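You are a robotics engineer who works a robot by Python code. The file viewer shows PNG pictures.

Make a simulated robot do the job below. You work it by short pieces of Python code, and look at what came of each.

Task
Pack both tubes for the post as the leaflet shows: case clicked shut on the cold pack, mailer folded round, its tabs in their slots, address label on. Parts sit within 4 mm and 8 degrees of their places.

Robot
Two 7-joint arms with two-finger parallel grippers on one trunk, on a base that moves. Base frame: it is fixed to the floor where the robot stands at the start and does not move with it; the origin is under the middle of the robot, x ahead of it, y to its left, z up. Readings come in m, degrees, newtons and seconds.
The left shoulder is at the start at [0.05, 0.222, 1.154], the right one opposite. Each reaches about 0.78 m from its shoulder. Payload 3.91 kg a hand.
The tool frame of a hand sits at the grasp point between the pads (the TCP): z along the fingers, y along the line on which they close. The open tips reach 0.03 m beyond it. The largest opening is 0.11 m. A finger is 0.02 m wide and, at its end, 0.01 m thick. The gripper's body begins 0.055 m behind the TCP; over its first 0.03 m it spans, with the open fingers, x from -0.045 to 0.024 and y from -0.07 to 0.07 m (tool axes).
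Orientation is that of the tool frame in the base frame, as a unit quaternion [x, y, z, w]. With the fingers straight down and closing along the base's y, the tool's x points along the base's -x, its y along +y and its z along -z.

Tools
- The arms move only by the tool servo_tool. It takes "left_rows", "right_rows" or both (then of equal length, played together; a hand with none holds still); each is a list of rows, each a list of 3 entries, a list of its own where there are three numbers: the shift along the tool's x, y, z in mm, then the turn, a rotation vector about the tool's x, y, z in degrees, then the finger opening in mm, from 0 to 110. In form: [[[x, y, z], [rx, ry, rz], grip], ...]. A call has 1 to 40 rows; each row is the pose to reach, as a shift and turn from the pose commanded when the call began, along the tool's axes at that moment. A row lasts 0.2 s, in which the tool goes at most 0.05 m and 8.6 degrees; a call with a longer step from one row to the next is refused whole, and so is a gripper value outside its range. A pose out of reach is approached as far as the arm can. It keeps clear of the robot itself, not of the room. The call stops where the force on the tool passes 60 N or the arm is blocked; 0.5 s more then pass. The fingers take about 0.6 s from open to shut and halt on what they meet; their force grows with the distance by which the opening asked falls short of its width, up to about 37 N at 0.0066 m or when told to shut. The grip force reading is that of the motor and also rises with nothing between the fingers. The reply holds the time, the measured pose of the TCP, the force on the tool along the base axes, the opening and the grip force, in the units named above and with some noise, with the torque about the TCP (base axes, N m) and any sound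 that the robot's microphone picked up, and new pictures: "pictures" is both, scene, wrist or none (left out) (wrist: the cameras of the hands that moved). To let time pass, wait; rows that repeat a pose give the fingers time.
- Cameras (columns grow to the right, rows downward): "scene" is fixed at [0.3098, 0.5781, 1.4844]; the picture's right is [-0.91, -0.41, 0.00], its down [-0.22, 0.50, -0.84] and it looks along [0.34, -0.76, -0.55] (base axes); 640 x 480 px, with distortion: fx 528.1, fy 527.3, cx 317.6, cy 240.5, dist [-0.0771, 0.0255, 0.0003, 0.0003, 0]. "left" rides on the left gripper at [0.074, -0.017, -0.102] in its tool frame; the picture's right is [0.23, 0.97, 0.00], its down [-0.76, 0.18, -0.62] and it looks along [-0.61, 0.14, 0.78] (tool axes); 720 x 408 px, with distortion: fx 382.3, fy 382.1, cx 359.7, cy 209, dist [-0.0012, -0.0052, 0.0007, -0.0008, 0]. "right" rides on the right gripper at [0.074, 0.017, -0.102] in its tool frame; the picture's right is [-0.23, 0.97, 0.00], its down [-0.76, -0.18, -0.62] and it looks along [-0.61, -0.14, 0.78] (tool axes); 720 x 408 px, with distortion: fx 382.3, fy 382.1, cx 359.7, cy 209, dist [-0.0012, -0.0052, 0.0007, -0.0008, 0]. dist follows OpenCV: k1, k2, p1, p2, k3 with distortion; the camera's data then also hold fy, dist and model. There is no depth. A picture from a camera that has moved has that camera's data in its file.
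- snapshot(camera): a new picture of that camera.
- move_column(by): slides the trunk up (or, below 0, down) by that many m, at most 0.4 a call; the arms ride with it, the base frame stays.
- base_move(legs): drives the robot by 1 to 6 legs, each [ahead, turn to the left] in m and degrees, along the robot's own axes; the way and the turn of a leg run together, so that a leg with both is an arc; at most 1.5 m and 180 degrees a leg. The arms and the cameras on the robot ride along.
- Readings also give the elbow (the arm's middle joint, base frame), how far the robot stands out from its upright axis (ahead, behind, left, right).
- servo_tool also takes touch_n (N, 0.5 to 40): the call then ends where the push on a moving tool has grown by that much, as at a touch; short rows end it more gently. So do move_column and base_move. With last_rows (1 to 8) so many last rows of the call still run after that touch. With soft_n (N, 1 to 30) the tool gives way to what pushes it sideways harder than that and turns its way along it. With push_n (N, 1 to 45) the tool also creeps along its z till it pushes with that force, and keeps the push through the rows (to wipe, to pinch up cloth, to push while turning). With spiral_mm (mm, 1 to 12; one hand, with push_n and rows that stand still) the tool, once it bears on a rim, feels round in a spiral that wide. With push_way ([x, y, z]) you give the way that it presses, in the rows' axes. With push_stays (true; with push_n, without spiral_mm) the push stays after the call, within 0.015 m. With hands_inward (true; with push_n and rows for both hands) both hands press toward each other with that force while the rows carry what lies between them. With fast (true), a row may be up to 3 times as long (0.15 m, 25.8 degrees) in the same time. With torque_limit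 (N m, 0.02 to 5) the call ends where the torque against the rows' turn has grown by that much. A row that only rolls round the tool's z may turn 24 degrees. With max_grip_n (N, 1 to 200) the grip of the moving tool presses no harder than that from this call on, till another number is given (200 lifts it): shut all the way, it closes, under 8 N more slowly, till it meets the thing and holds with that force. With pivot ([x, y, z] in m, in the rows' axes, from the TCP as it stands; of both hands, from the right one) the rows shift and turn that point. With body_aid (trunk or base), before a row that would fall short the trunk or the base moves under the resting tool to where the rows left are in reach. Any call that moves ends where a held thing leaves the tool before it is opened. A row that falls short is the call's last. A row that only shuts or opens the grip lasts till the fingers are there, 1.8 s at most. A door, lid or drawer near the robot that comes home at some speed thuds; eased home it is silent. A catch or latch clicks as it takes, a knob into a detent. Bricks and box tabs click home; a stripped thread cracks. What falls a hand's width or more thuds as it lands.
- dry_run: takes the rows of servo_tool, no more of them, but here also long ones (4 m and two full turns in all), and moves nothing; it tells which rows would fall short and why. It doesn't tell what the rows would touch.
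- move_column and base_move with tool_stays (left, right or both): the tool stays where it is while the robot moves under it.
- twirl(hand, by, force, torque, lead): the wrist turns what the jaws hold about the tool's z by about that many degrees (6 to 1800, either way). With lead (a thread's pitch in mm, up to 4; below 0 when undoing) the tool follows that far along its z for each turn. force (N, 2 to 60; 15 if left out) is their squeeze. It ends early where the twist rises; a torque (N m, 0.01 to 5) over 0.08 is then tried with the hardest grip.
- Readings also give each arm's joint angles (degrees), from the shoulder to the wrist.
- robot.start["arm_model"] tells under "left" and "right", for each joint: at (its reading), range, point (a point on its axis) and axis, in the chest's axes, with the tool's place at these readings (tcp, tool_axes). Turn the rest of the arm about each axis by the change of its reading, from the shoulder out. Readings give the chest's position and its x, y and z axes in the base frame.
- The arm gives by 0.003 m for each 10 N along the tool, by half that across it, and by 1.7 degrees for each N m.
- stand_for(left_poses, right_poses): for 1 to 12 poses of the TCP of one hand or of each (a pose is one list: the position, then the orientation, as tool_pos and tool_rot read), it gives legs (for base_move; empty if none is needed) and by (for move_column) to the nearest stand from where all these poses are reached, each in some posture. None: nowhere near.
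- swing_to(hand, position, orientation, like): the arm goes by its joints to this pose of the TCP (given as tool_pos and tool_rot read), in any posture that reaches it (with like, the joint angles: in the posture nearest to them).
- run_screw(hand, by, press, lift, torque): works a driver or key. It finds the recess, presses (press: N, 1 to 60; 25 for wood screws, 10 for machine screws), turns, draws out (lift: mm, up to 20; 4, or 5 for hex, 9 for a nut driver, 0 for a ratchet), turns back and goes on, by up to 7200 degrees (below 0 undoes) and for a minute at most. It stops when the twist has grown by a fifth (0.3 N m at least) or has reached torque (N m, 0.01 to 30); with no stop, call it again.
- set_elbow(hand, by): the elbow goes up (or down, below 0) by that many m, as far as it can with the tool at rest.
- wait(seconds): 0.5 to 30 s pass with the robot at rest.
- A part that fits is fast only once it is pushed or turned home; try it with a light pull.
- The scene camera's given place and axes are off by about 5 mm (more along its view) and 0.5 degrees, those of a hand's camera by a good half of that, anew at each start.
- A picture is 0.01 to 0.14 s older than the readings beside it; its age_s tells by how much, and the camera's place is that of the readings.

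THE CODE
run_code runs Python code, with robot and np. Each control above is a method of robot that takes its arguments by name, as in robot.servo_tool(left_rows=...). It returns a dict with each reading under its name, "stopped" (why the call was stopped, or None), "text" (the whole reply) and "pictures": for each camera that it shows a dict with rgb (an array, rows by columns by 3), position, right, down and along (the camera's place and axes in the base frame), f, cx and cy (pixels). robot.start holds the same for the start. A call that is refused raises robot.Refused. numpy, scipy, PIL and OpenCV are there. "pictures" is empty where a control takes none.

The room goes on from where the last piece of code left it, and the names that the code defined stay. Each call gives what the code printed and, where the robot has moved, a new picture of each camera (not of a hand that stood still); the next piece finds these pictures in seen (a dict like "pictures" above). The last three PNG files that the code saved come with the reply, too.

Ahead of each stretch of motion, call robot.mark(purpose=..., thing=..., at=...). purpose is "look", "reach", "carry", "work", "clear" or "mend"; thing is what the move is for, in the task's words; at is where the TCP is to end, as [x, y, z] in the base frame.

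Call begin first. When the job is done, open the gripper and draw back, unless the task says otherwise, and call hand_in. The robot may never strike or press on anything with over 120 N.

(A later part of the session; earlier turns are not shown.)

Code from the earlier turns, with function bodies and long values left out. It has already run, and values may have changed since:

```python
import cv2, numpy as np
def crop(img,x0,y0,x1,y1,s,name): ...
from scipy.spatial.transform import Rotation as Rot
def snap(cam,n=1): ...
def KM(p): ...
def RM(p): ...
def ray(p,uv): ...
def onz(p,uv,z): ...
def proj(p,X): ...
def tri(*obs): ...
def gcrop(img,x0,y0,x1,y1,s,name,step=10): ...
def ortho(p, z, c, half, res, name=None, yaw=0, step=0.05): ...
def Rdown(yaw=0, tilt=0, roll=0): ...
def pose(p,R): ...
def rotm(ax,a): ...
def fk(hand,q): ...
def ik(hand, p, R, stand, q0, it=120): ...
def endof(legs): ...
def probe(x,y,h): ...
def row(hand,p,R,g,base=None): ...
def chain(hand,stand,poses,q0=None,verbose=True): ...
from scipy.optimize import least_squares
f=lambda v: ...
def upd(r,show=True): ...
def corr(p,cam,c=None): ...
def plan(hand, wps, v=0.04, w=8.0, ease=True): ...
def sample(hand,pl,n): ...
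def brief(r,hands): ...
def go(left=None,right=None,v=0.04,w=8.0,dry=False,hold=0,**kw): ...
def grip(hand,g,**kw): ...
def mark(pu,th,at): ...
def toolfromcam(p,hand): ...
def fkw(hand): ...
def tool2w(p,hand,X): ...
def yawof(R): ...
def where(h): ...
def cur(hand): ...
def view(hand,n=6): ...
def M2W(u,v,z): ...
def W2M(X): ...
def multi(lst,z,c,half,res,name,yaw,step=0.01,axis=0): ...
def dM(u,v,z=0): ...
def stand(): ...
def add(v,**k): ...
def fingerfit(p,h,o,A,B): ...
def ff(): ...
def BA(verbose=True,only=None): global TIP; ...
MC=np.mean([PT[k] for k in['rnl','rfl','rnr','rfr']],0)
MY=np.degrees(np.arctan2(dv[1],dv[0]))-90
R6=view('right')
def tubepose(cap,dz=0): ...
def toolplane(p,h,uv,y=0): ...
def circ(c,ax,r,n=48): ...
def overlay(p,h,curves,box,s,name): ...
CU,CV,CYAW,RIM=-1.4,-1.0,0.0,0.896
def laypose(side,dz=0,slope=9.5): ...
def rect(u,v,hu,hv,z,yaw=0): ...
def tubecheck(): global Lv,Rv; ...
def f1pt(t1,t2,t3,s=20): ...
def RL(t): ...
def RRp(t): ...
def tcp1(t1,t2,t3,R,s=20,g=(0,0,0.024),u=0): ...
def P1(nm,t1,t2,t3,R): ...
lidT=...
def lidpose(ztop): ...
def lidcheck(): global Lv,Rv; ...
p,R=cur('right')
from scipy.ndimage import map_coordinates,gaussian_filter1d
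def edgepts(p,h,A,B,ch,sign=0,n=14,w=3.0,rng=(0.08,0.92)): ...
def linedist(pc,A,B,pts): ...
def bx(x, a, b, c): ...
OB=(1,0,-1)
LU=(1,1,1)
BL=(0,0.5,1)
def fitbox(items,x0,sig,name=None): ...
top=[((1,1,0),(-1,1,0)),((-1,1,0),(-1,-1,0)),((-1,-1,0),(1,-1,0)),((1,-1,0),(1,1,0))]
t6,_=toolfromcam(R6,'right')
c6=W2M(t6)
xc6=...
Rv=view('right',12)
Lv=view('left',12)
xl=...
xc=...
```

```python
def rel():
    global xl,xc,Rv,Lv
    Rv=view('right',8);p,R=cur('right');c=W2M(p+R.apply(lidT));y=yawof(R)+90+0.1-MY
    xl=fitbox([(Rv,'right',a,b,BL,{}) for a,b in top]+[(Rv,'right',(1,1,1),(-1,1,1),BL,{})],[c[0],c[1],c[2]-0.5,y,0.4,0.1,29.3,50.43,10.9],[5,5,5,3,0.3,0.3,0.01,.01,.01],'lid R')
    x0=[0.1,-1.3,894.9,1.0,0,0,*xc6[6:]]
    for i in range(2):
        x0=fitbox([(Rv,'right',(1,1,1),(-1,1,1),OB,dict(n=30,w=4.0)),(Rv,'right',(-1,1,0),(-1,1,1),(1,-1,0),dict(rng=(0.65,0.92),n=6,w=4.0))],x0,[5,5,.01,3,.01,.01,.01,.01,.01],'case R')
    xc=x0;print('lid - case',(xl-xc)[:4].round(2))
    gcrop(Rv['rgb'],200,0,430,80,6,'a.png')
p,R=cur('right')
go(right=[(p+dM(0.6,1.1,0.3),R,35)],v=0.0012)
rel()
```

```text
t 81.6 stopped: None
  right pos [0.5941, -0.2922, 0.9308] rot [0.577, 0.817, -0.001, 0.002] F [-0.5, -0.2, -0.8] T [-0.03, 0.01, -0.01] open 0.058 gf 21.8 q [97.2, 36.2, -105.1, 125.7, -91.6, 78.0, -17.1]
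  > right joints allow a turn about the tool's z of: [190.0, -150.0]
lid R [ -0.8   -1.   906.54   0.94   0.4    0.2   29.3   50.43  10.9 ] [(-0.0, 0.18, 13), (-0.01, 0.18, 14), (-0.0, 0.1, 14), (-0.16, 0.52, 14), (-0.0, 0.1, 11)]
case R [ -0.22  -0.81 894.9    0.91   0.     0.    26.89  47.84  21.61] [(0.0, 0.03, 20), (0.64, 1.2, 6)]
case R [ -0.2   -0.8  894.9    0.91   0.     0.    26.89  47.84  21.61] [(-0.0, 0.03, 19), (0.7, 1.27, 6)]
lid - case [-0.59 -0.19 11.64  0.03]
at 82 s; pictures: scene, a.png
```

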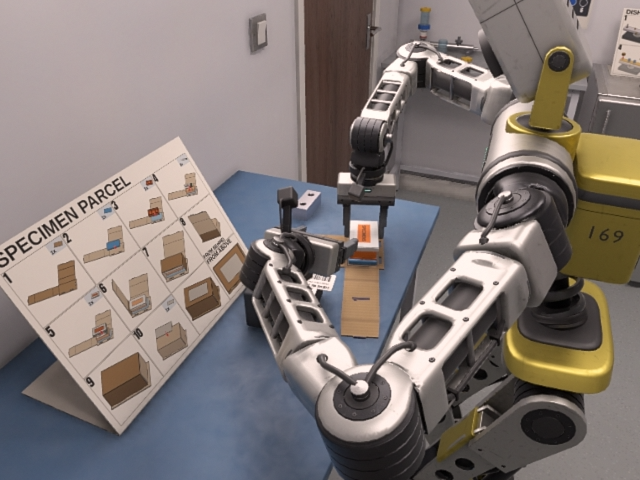

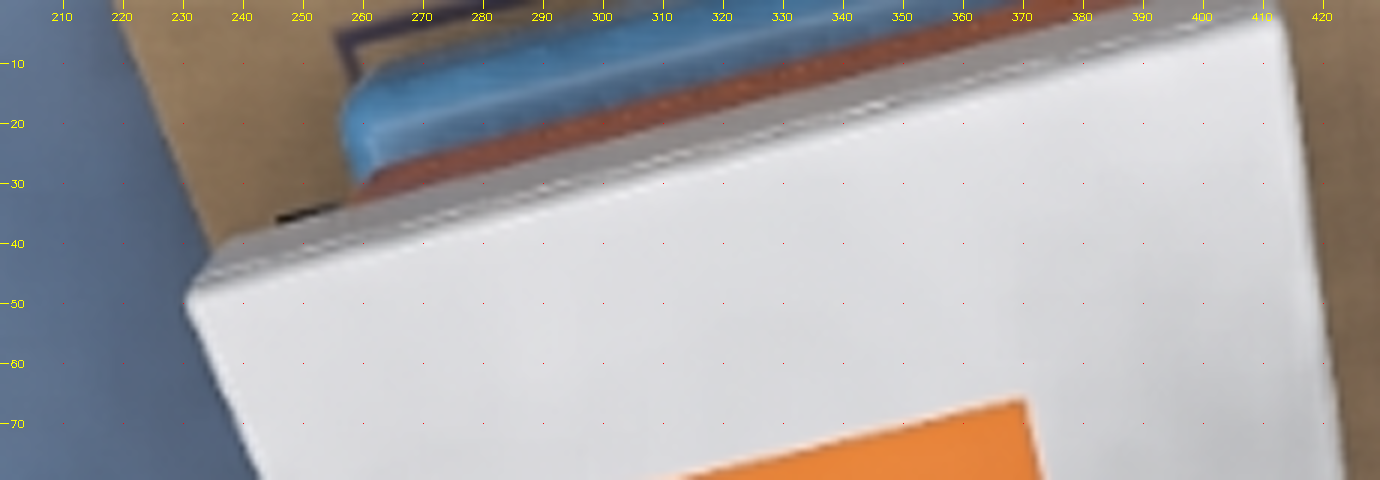

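```python
p,R=cur('right')
go(right=[(p+dM(0.3,0.1,-0.3),R,35),(p+dM(0.3,0.1,-12),R,35)],v=0.0012,touch_n=5)
lidcheck()
```

```text
t 83.1 stopped: stopped in row 5 (right hand): the force on the tool changed by as much as was asked; the commanded pose now lies on the row's line, as far along as the tool got
  right pos [0.596, -0.2908, 0.9313] rot [0.577, 0.817, 0.0, 0.001] F [0.3, -0.2, 1.7] T [0.01, -0.02, -0.01] open 0.058 gf 21.8 q [97.1, 36.1, -105.0, 125.6, -91.7, 78.0, -17.2]
  > right joints allow a turn about the tool's z of: [190.0, -150.0]
  > stopped in row 5 (right hand): the force on the tool changed by as much as was asked; the commanded pose now lies on the row's line, as far along as the tool got
lid top [  0.6  -0.2 907.2] yaw 0.9419391858713126
at 83 s; pictures: scene, a.png, b.png
```

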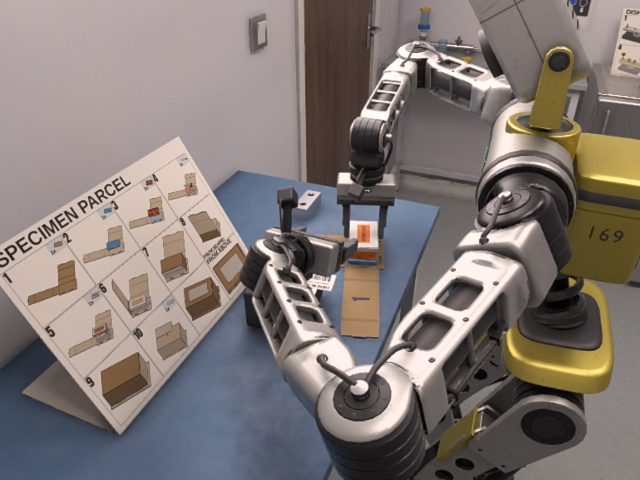

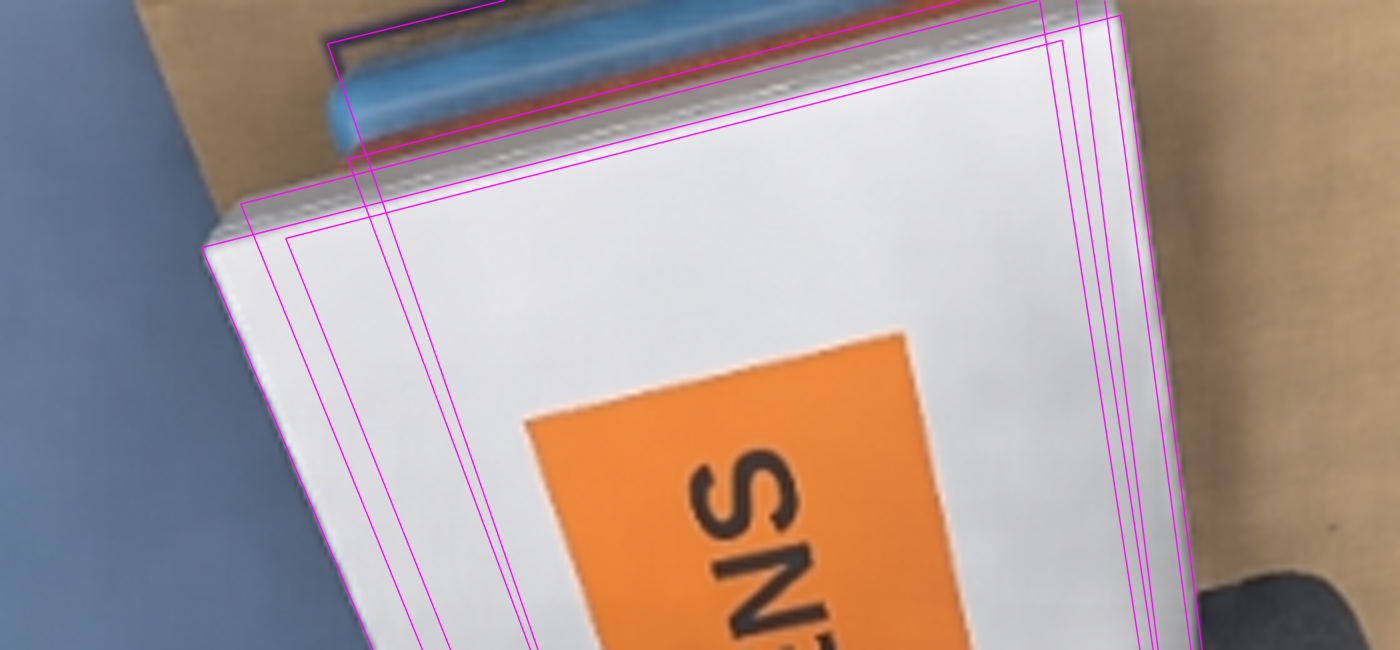

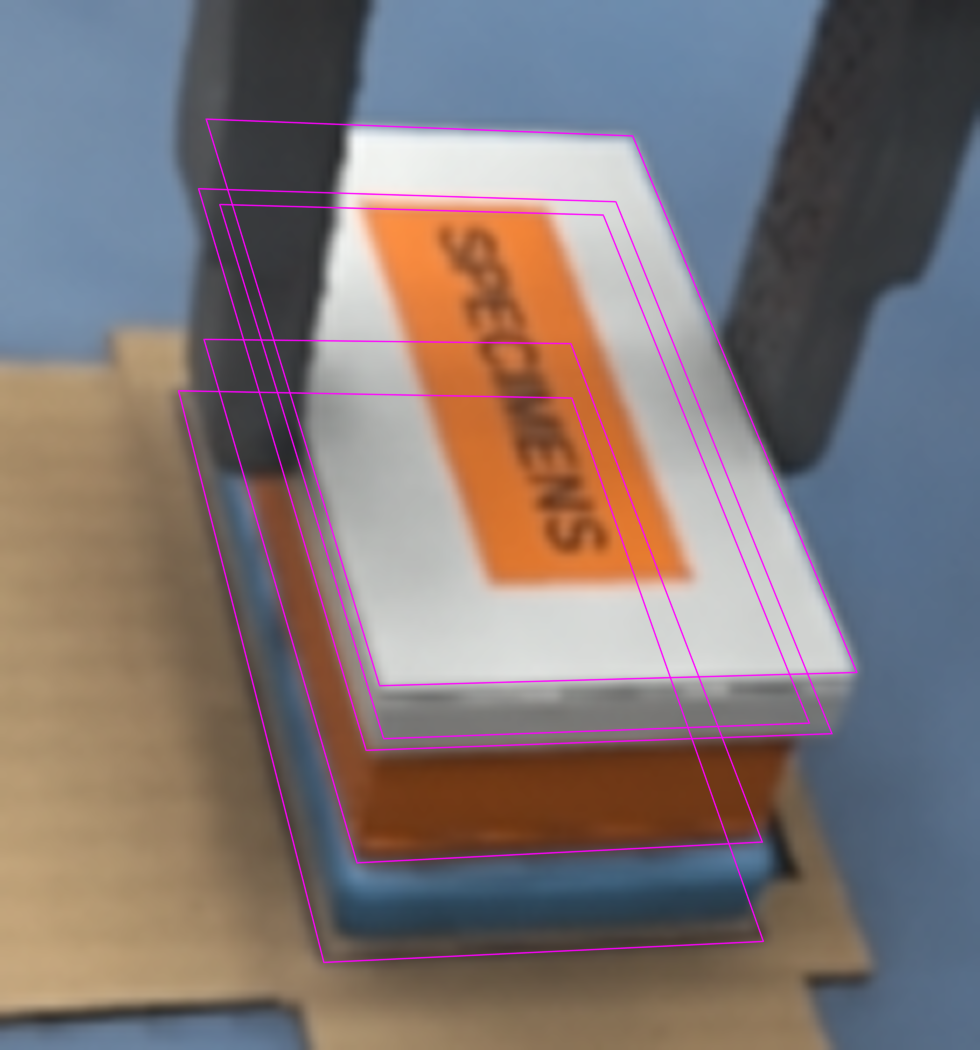

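```python
mark('work','lid',lidpose(RIM+0.003))
r=robot.servo_tool(right_rows=[[[0,0,0],[0,0,0],35]]*3,push_n=18,spiral_mm=2.5);upd(r,False);brief(r,['right'])
lidcheck()
```

```text
t 100.4 stopped: None
  right pos [0.5921, -0.2914, 0.9225] rot [0.581, 0.814, -0.001, 0.003] F [1.2, -1.5, 7.9] T [0.01, -0.05, 0.08] open 0.058 gf 22.1 q [94.4, 36.2, -103.7, 125.8, -93.9, 79.2, -15.9]
  > left_mean force: [0.0, 0.02, -0.03]
  > right_mean force: [0.08, -0.09, 7.45]
  > right joints allow a turn about the tool's z of: [190.0, -150.0]
  > the right tool went since the first touch: [-0.0017, -0.0005, 0.0]
lid top [ -2.6   0.1 899.2] yaw 0.3648559009250434
at 100 s; pictures: scene, right, a.png, b.png
```

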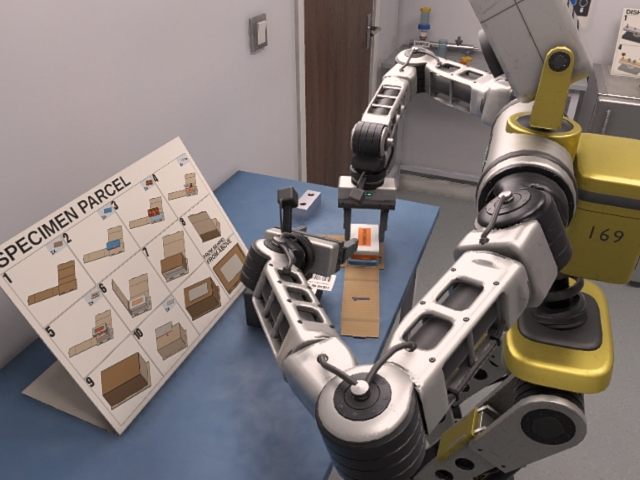

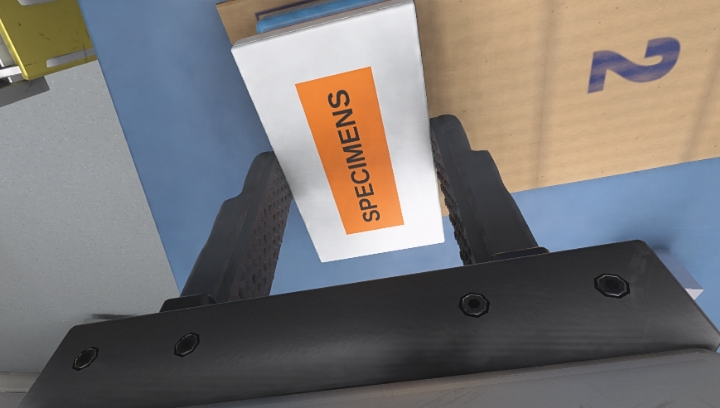

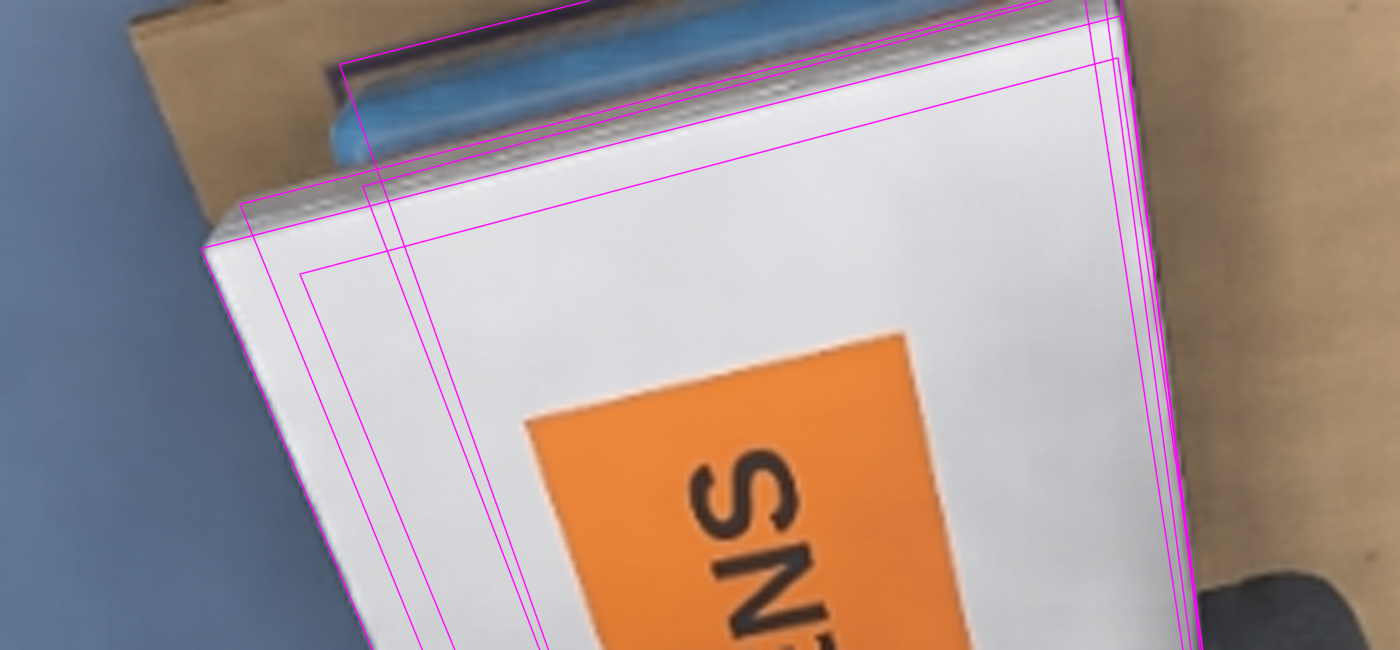

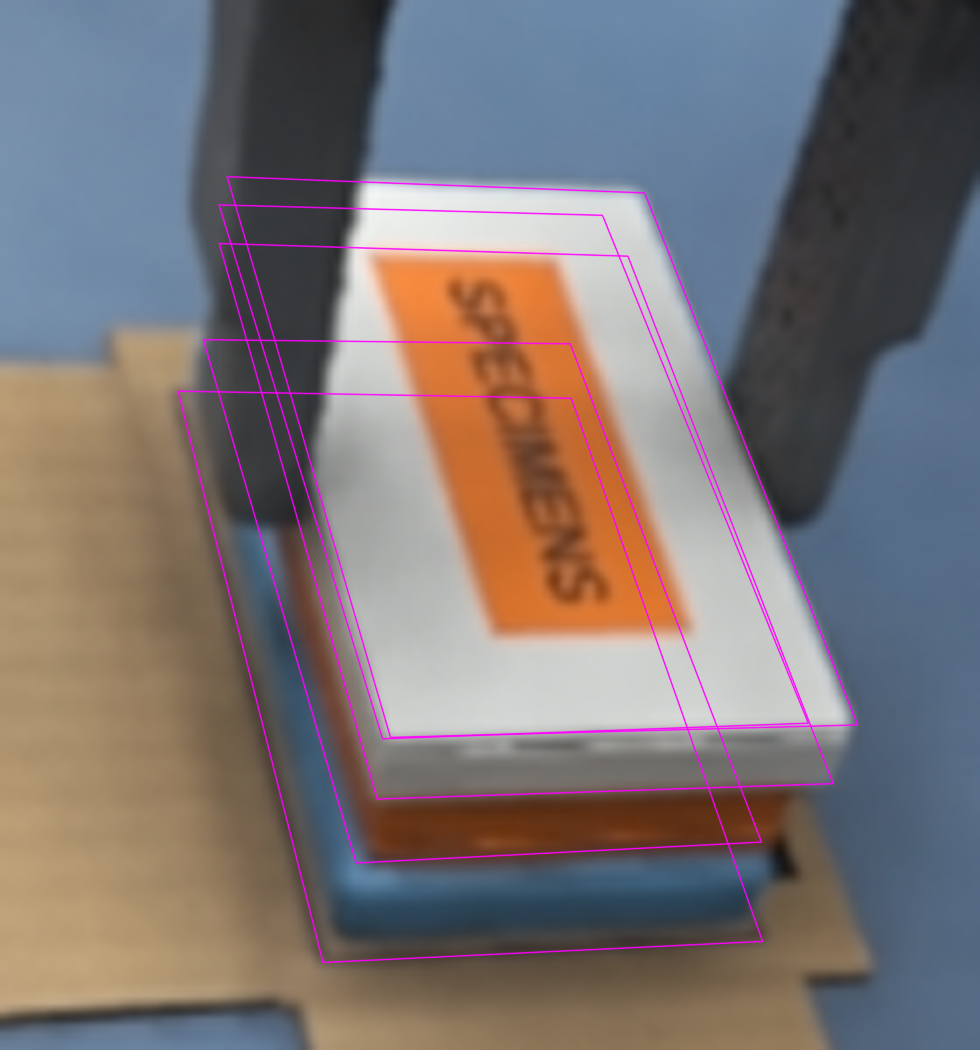

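```python
print(r['text'])
r=robot.servo_tool(right_rows=[[[0,0,0],[0,0,0],35]]*4,push_n=24,max_grip_n=36);upd(r,True)
lidcheck()
```

```text
t: 100.4
left_tool_pos: [0.5957, -0.0803, 1.0144]
left_tool_rot: [-0.578, 0.581, -0.405, -0.405]
left_wrist_force: [0.9, 0.3, 0.5]
left_mean force: [0.0, 0.02, -0.03]
left_wrist_torque: [-0.01, 0.02, -0.01]
left_opening: 0.0834
left_finger_force: 0.1
left_joint angles: [59.5, 70.7, -71.3, 122.3, -38.8, 45.3, -74.3]
left_elbow: [0.3853, 0.2955, 1.1039]
right_tool_pos: [0.5921, -0.2914, 0.9225]
right_tool_rot: [0.581, 0.814, -0.001, 0.003]
right_wrist_force: [1.2, -1.5, 7.9]
right_mean force: [0.08, -0.09, 7.45]
right_wrist_torque: [0.01, -0.05, 0.08]
right_opening: 0.058
right_finger_force: 22.1
right_joint angles: [94.4, 36.2, -103.7, 125.8, -93.9, 79.2, -15.9]
right_elbow: [0.5855, -0.5733, 1.1692]
right joints allow a turn about the tool's z of: [190.0, -150.0]
the right tool went since the first touch: [-0.0017, -0.0005, 0.0]
trunk travel left (down, up): [-0.397, 0.085]
robot x, y, heading: [0.2656, -0.2089, 3.6]
stands out: [0.402, 0.293, 0.563, 0.446]
chest position: [0.263, -0.2099, 1.1547]
chest axes: [[0.9981, 0.0615, 0.0003], [-0.0615, 0.9981, -0.0001], [-0.0003, 0.0001, 1.0]]
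t: 101.3
left_tool_pos: [0.595, -0.0802, 1.0151]
left_tool_rot: [-0.578, 0.581, -0.405, -0.405]
left_wrist_force: [1.0, -0.1, -0.2]
left_mean force: [0.08, -0.3, 0.09]
left_wrist_torque: [-0.01, 0.0, -0.02]
left_opening: 0.0834
left_finger_force: 0.1
left_joint angles: [59.4, 70.7, -71.3, 122.3, -38.8, 45.3, -74.4]
left_elbow: [0.3853, 0.2955, 1.1039]
right_tool_pos: [0.593, -0.2903, 0.9211]
right_tool_rot: [0.575, 0.818, 0.002, 0.004]
right_wrist_force: [-0.2, -3.3, 24.5]
right_mean force: [0.13, -2.77, 18.4]
right_wrist_torque: [-0.1, 0.17, 0.0]
right_opening: 0.058
right_finger_force: 36.3
right_joint angles: [94.0, 36.1, -103.8, 125.7, -94.5, 79.0, -16.6]
right_elbow: [0.588, -0.5727, 1.1678]
right joints allow a turn about the tool's z of: [190.0, -150.0]
trunk travel left (down, up): [-0.397, 0.085]
robot x, y, heading: [0.2656, -0.2089, 3.6]
stands out: [0.402, 0.293, 0.563, 0.446]
chest position: [0.2626, -0.2107, 1.1555]
chest axes: [[0.9981, 0.0616, 0.0013], [-0.0616, 0.9981, -0.0001], [-0.0014, 0.0, 1.0]]
heard: snap
lid top [ -1.7   1.5 897.2] yaw 1.1651852882945732
at 101 s; pictures: scene, a.png, b.png
```

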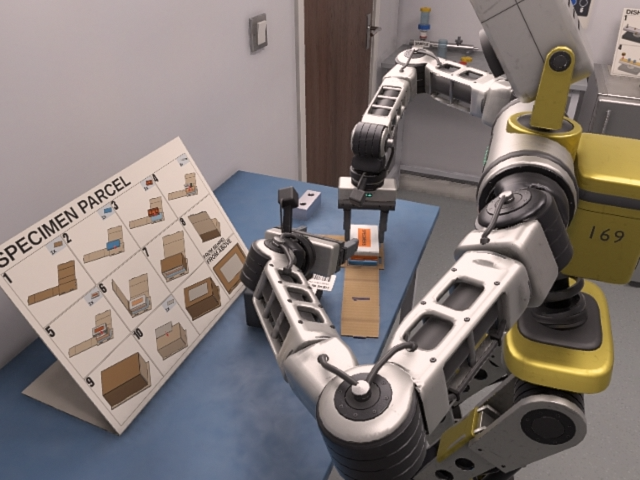

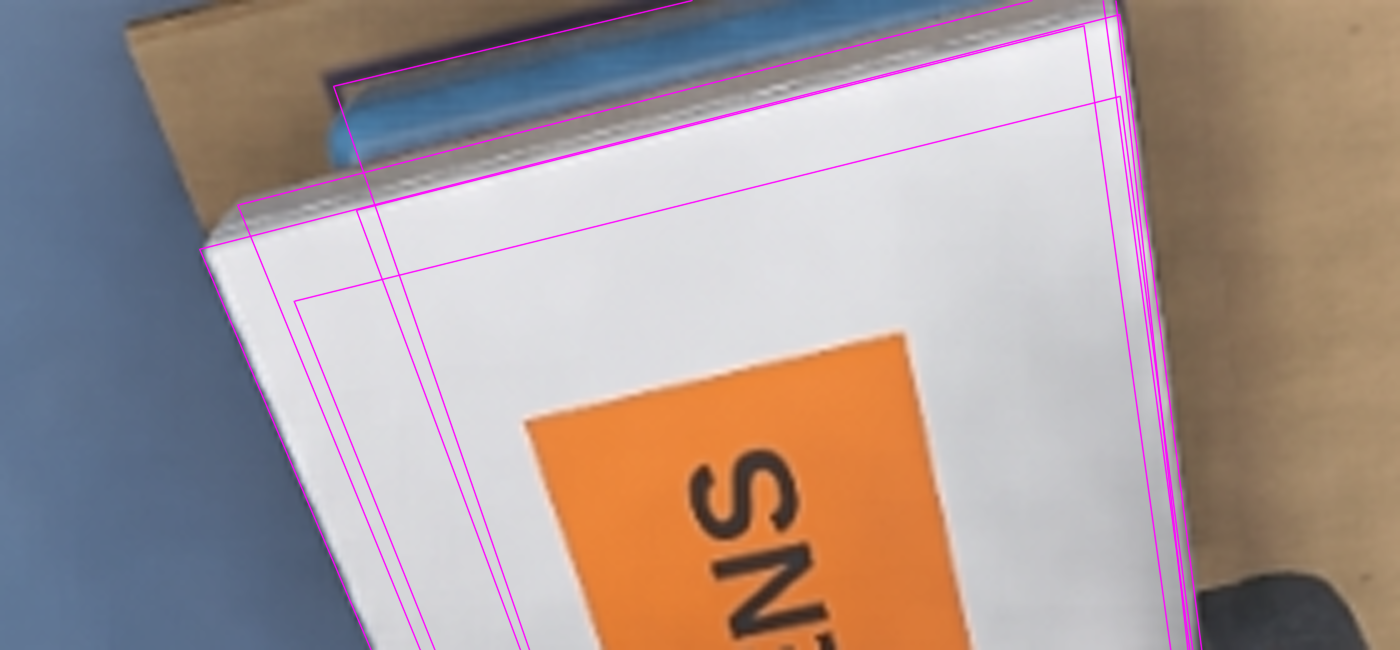

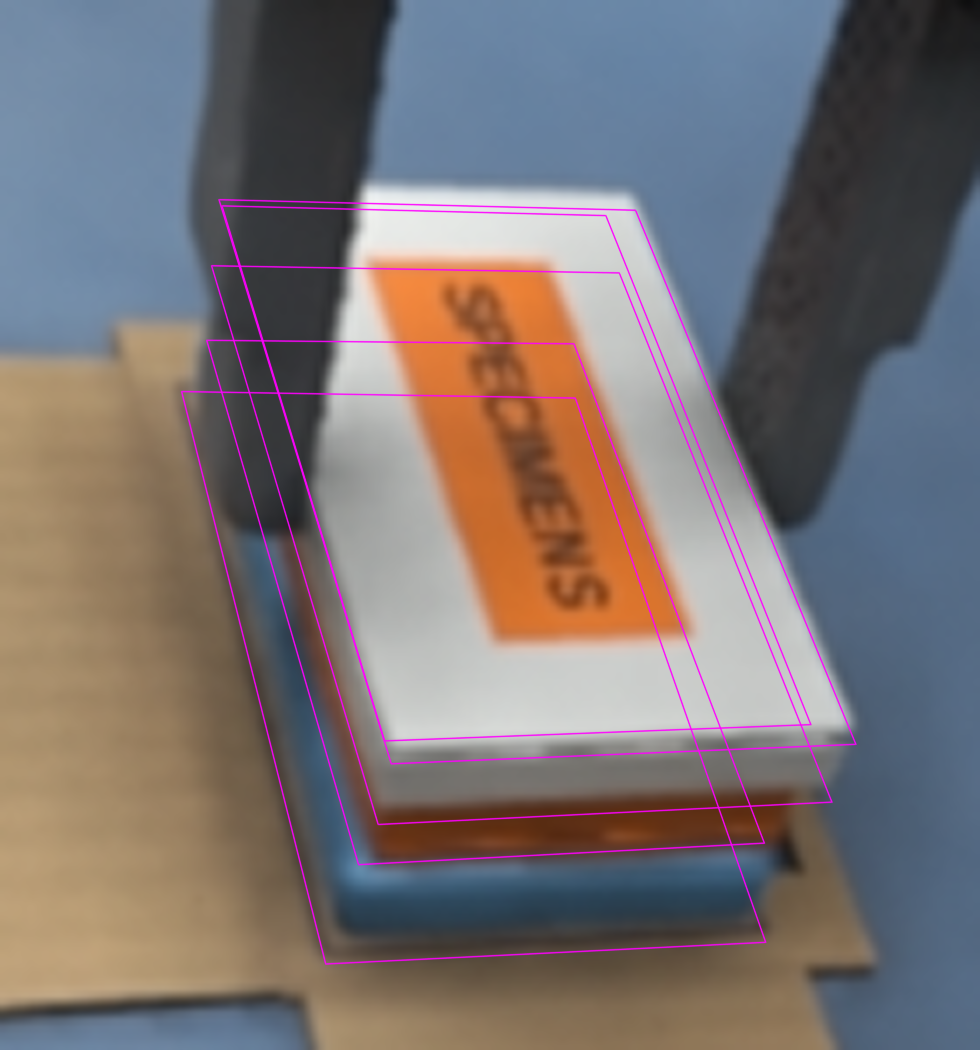

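```python
p,R=cur('right')
go(right=[(p+dM(0,0,11.5),Rot.from_euler('z',-0.5,degrees=True)*R,35)],v=0.005,hold=2,max_grip_n=20)
lidcheck()
uv=proj(corr(Lv,'left'),M2W(0,0,0.89))[0].astype(int)
gcrop(Lv['rgb'],uv[0]-70,max(0,uv[1]-70),uv[0]+70,uv[1]+80,7,'b.png')
```

```text
t 102.4 stopped: None
  right pos [0.593, -0.2906, 0.9229] rot [0.579, 0.815, 0.0, 0.003] F [0.3, -0.6, -0.5] T [-0.02, -0.02, -0.02] open 0.0584 gf 19.5 q [94.2, 36.0, -103.4, 126.0, -94.0, 79.4, -15.9]
  > left_mean force: [-0.08, -0.04, 0.41]
  > right_mean force: [0.24, 0.07, -0.65]
  > right joints allow a turn about the tool's z of: [190.0, -150.0]
lid top [ -1.8   1.5 899.5] yaw 0.66203771139282
at 102 s; pictures: scene, a.png, b.png
```

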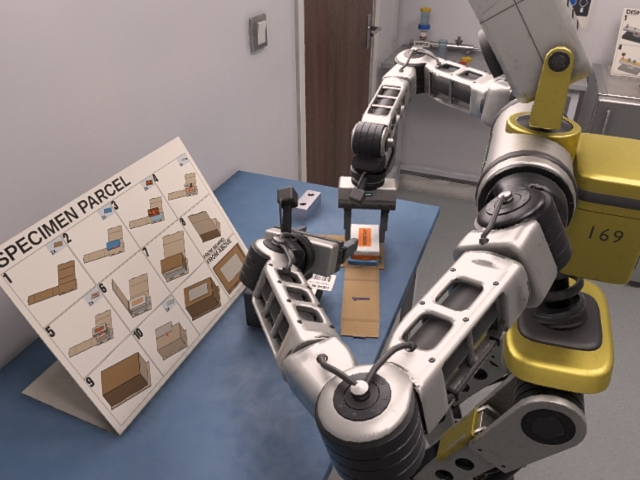

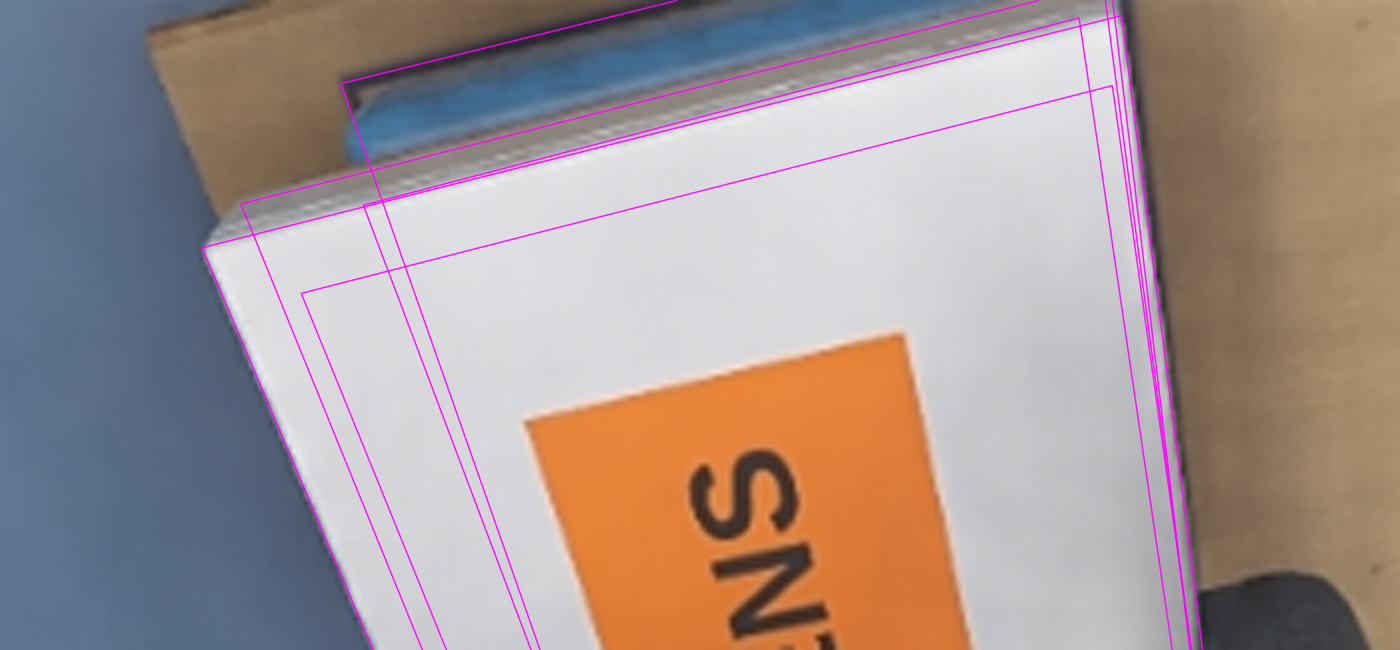

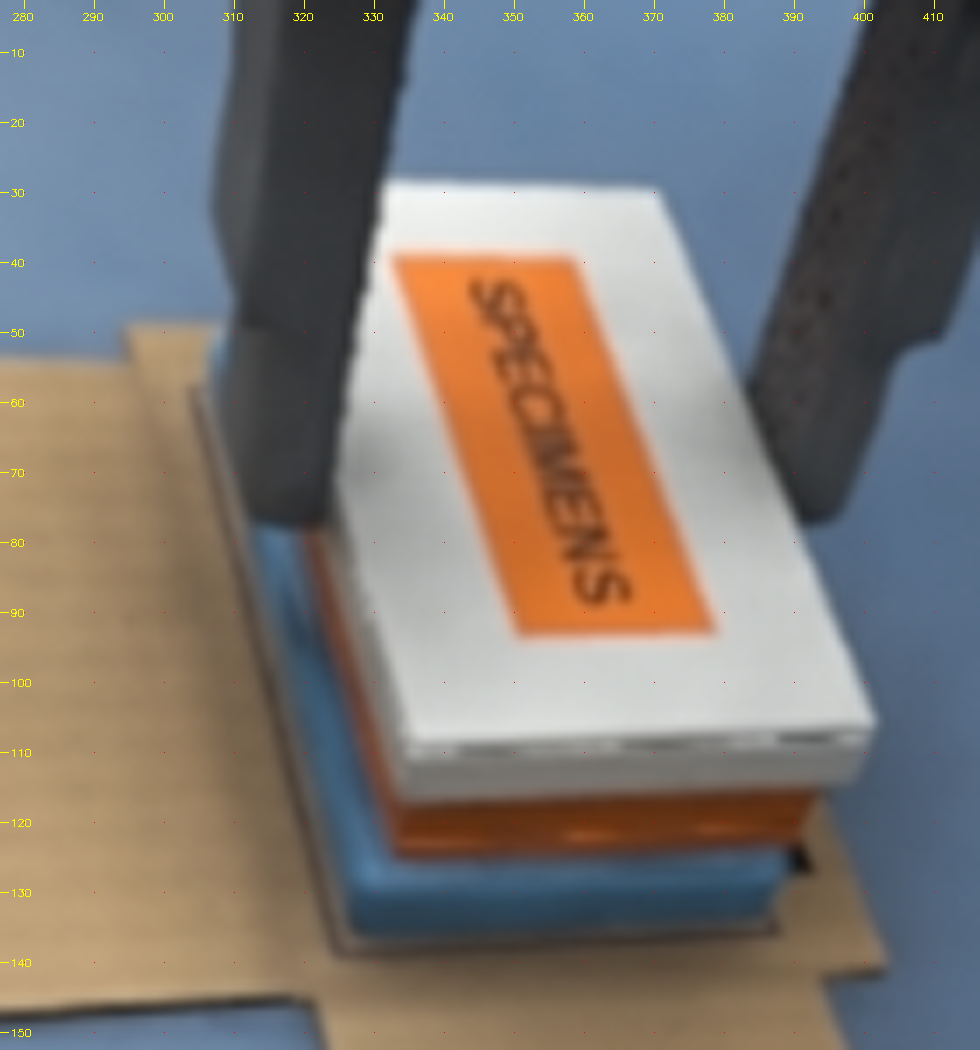

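```python
p,R=cur('right');R2_=Rot.from_euler('z',-0.5,degrees=True)*R
mark('carry','case',p+dM(1.5,-1.7,-1.5))
go(right=[(p+dM(0.7,-0.9,2.0),R2_,35),(p+dM(1.4,-1.8,2.0),R2_,35),(p+dM(1.4,-1.8,-5),R2_,35)],v=0.0015,touch_n=4)
lidcheck()
```

```text
t 104.5 stopped: stopped in row 8 (right hand): the force on the tool changed by as much as was asked; the commanded pose now lies on the row's line, as far along as the tool got
  right pos [0.5948, -0.2926, 0.9213] rot [0.582, 0.813, 0.0, 0.003] F [0.5, -0.3, 0.0] T [0.03, -0.03, -0.05] open 0.0584 gf 20.2 q [94.0, 36.4, -103.5, 125.7, -94.2, 79.3, -16.0]
  > right joints allow a turn about the tool's z of: [190.0, -150.0]
  > stopped in row 8 (right hand): the force on the tool changed by as much as was asked; the commanded pose now lies on the row's line, as far along as the tool got
lid top [ -1.1  -1.1 898.2] yaw 0.1630787771315525
at 104 s; pictures: scene, a.png, b.png
```

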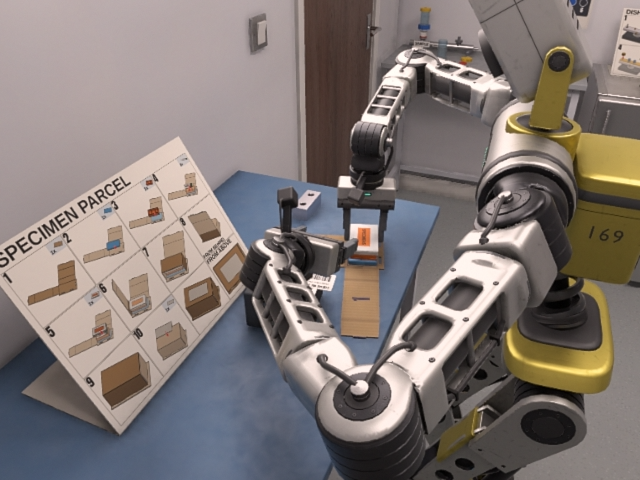

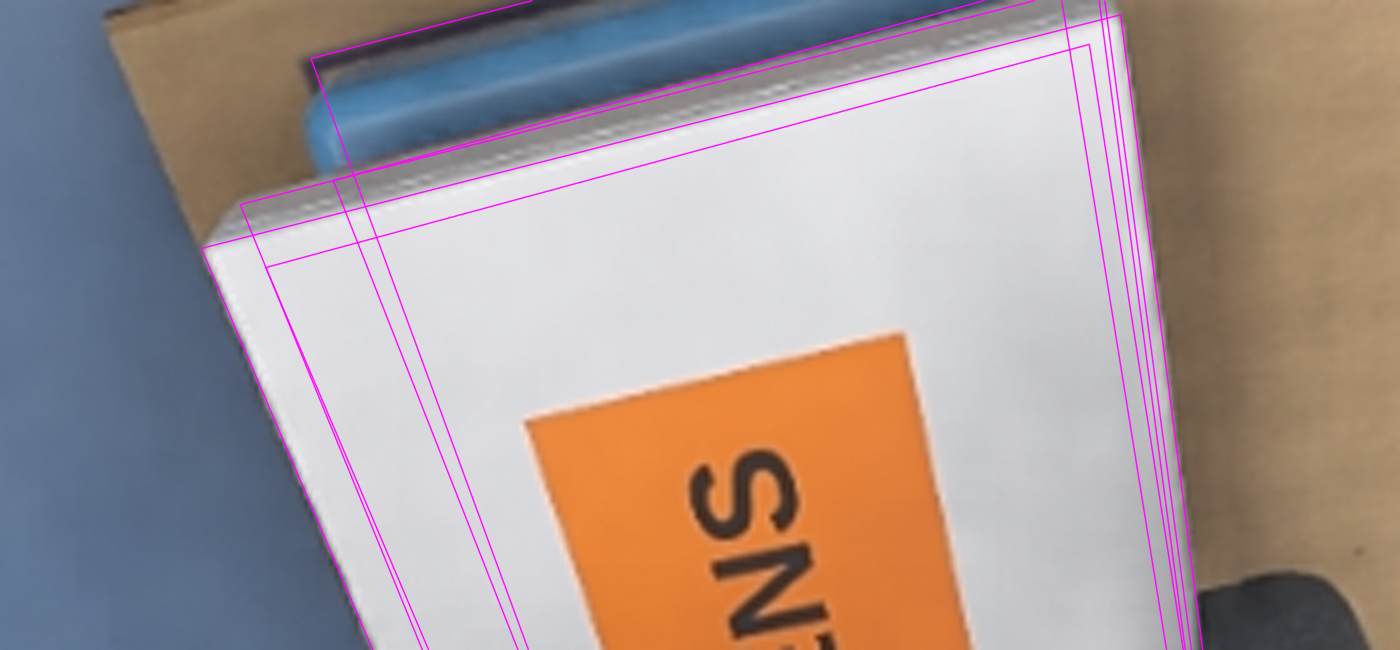

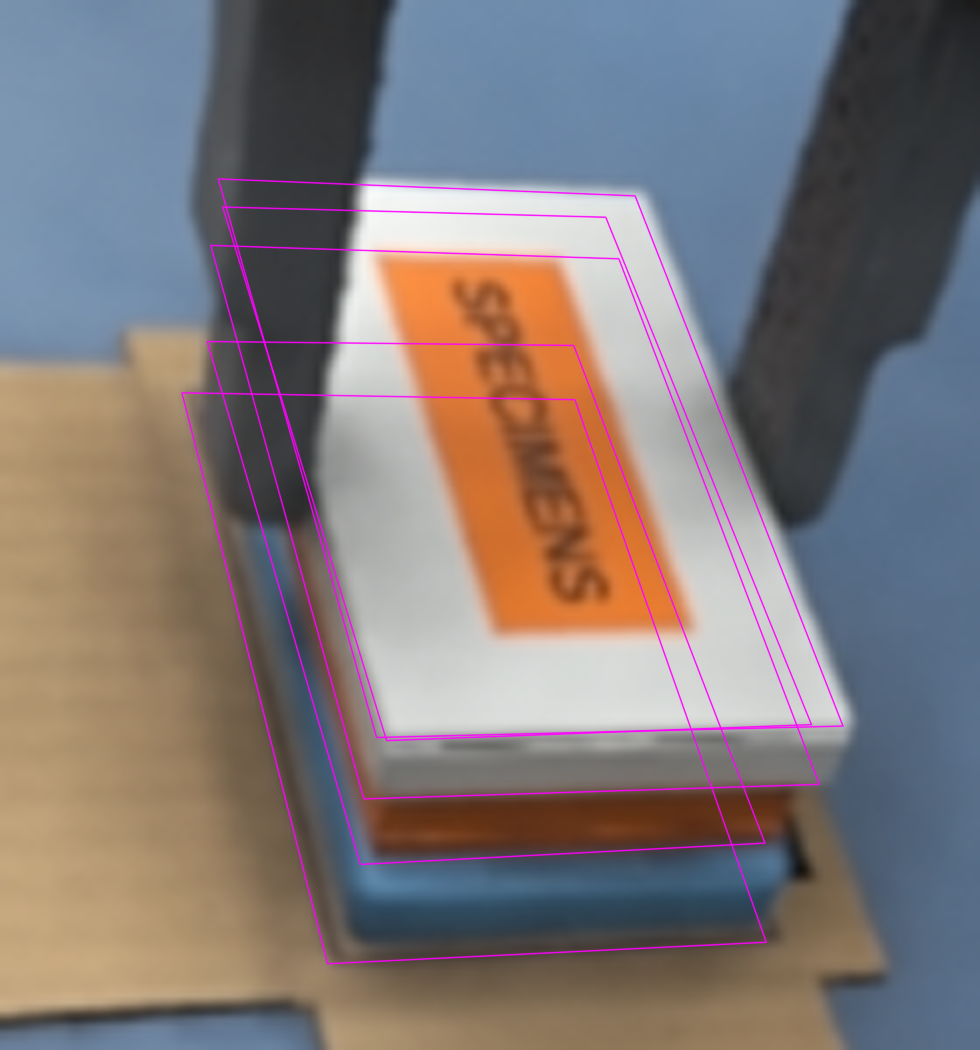

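```python
ZT=0.8599
CORN=np.array([-0.0095,0,0.030])
st=stand();print(st)
gC=(-0.008,0,0.0285)
def PC(nm,t,lean): return (nm,tcp1(t,t,t,RL(lean),s=12,g=gC),RL(lean))
q=chain('left',st,[PC('g1',0,50),PC('a',20,30),PC('b',45,8),PC('c',70,-14),PC('e',90,-30)])
chain('left',st,[PC('e2',90,-40)],q)
chain('left',st,[P1('g2m',80,80,80,RL(30)),P1('g2',75,75,75,RL(95)),P1('m2',90,120,130,RL(40)),P1('e2',90,160,175,RL(-5))],q)
Rh=RRp(-45)
chain('right',st,[('hold',M2W(60,-40,0.863)-Rh.apply(CORN),Rh),P1('g3',90,150,170,RRp(25)),P1('g3b',90,150,170,RRp(40)),P1('e3',90,180,270,RRp(-55))])
```

```text
(0.2633, -0.2101, 3.6, 1.1549)
   left g1 [  45.   81.  -85.  141. -108.   23.  -23.] err 0.000 max 0.000 [0.33 0.31 1.11]
   left a [  59.   66.  -71.  143. -107.   65.    5.] err 0.043 max 0.044 [0.4  0.29 1.09]
   left b [ 99.  36. -88. 134. -83.  83.  24.] err 0.000 max 0.031 [0.54 0.19 1.19]
   left c [ 120.    6. -102.  106.  -59.   88.   18.] err 0.000 max 0.000 [0.56 0.04 1.3 ]
   left e [ 121.  -17. -109.   77.  -49.  102.    8.] err 0.000 max 0.000 [ 0.55 -0.08  1.29]
   left e2 [ 115.  -22. -109.   68.  -51.  114.    7.] err 0.010 max 0.010 [ 0.55 -0.1   1.26]
   left g2m [110.  35. -93. 133. -85.  57.  26.] err 0.000 max 0.000 [0.53 0.18 1.24]
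   left g2 [  42.   63.  -77.  140. -122.   -9.   -4.] err 0.000 max 0.030 [0.39 0.28 1.04]
   left m2 [  72.   15.  -68.  122. -114.   77.   26.] err 0.000 max 0.000 [0.58 0.09 1.07]
   left e2 [ 97. -21. -97.  68. -79.  89.  13.] err 0.000 max 0.000 [ 0.58 -0.09  1.19]
   right hold [ 65.  55. -82. 100. -62.  62. -75.] err 0.000 max 0.000 [ 0.51 -0.65  1.08]
   right g3 [ 114.   28. -113.  125.  -85.   94.  -14.] err 0.000 max 0.000 [ 0.59 -0.54  1.26]
   right g3b [ 120.   12. -123.  121.  -81.   94.   -8.] err 0.000 max 0.000 [ 0.59 -0.46  1.29]
   right e3 [ 65.  68. -88. 106. -46.  59. -91.] err 0.000 max 0.000 [ 0.46 -0.69  1.1 ]
at 104 s; pictures: none, as the robot has not moved
```

```python
p,R=cur('right')
mark('clear','lid',p+[0.05,0,0.05])
grip('right',72)
go(right=[(p+[0,0,0.025],R,74),(p+[0.06,0,0.045],RRp(-15),60)])
hp=M2W(62,-40,0.8629)-Rh.apply(CORN)
gp=M2W(0.3,230,ZT)-RL(50).apply(CORN)
mark('reach','mailer flap 1',gp)
r=upd(robot.base_move(legs=[[-0.05,0]]),False);print(stand())
go(right=[(hp+[0,0,0.035],RRp(-38),10),(hp+[0,0,0.008],Rh,0)],left=[(gp+[0,0,0.06],RL(55),88),(gp+[0,0,0.012],RL(50),88)])
def mailercurves(z=None):
    z=z or MC[2]
    c=[rect(0,0,29.7,52.8,z),np.array([M2W(u,v,z) for u,v in[(34,58),(34,215),(32,256),(-32,256),(-34,215),(-34,58),(-43,58),(-43,-66),(36,-66),(36,-58),(197.5,-58),(197.5,58),(34,58)]])]
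    return c+[rect(0,-58.5,12.5,2.5,z),rect(-36,30,2.5,12.5,z),rect(-36,-30,2.5,12.5,z)]
Lv=view('left');Rv=view('right')
print(W2M(cur('left')[0]+cur('left')[1].apply(CORN)),W2M(cur('right')[0]+cur('right')[1].apply(CORN)))
overlay(Lv,'left',[np.array([M2W(u,v,MC[2]) for u,v in[(34,150),(34,215),(32,256),(-32,256),(-34,215),(-34,150)]])],(180,0,560,260),3,'a.png')
```

```text
t 105.0 stopped: None
  right pos [0.5947, -0.2927, 0.9213] rot [0.582, 0.813, 0.001, 0.003] F [-0.3, 0.6, 0.5] T [0.01, 0.02, -0.01] open 0.0721 gf 0.1 q [94.0, 36.4, -103.5, 125.7, -94.2, 79.3, -16.0]
  > left_mean force: [0.19, -0.32, -0.05]
  > right_mean force: [-0.01, 0.25, 0.11]
  > right joints allow a turn about the tool's z of: [190.0, -150.0]
t 106.3 stopped: None
  right pos [0.6534, -0.2909, 0.9674] rot [0.576, 0.807, 0.075, -0.107] F [1.3, 0.2, 0.3] T [-0.01, 0.02, 0.0] open 0.0591 gf 0.0 q [92.8, 43.9, -94.3, 113.4, -79.8, 75.0, -37.4]
  > right joints allow a turn about the tool's z of: [210.0, -130.0]
(0.2112, -0.2138, 3.8, 1.1545)
t 109.1 stopped: None
  left pos [0.5163, -0.0584, 0.8972] rot [0.736, -0.529, 0.344, 0.245] F [-0.4, 0.3, -0.2] T [-0.01, -0.01, 0.03] open 0.0863 gf 0.1 q [55.9, 76.2, -86.6, 133.2, -92.7, 27.4, -31.3]
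  right pos [0.6707, -0.325, 0.8993] rot [0.538, 0.751, 0.224, -0.312] F [1.0, -0.9, -0.4] T [0.01, 0.05, 0.02] open 0.0193 gf 0.1 q [71.0, 48.2, -84.9, 86.1, -56.8, 66.5, -80.5]
  > left joints allow a turn about the tool's z of: [140.0, -200.0]
  > right joints allow a turn about the tool's z of: [280.0, -90.0]
[  0.3 228.4 870.7] [ 60.3 -42.2 871.7]
at 110 s; pictures: scene, right, left, a.png
```

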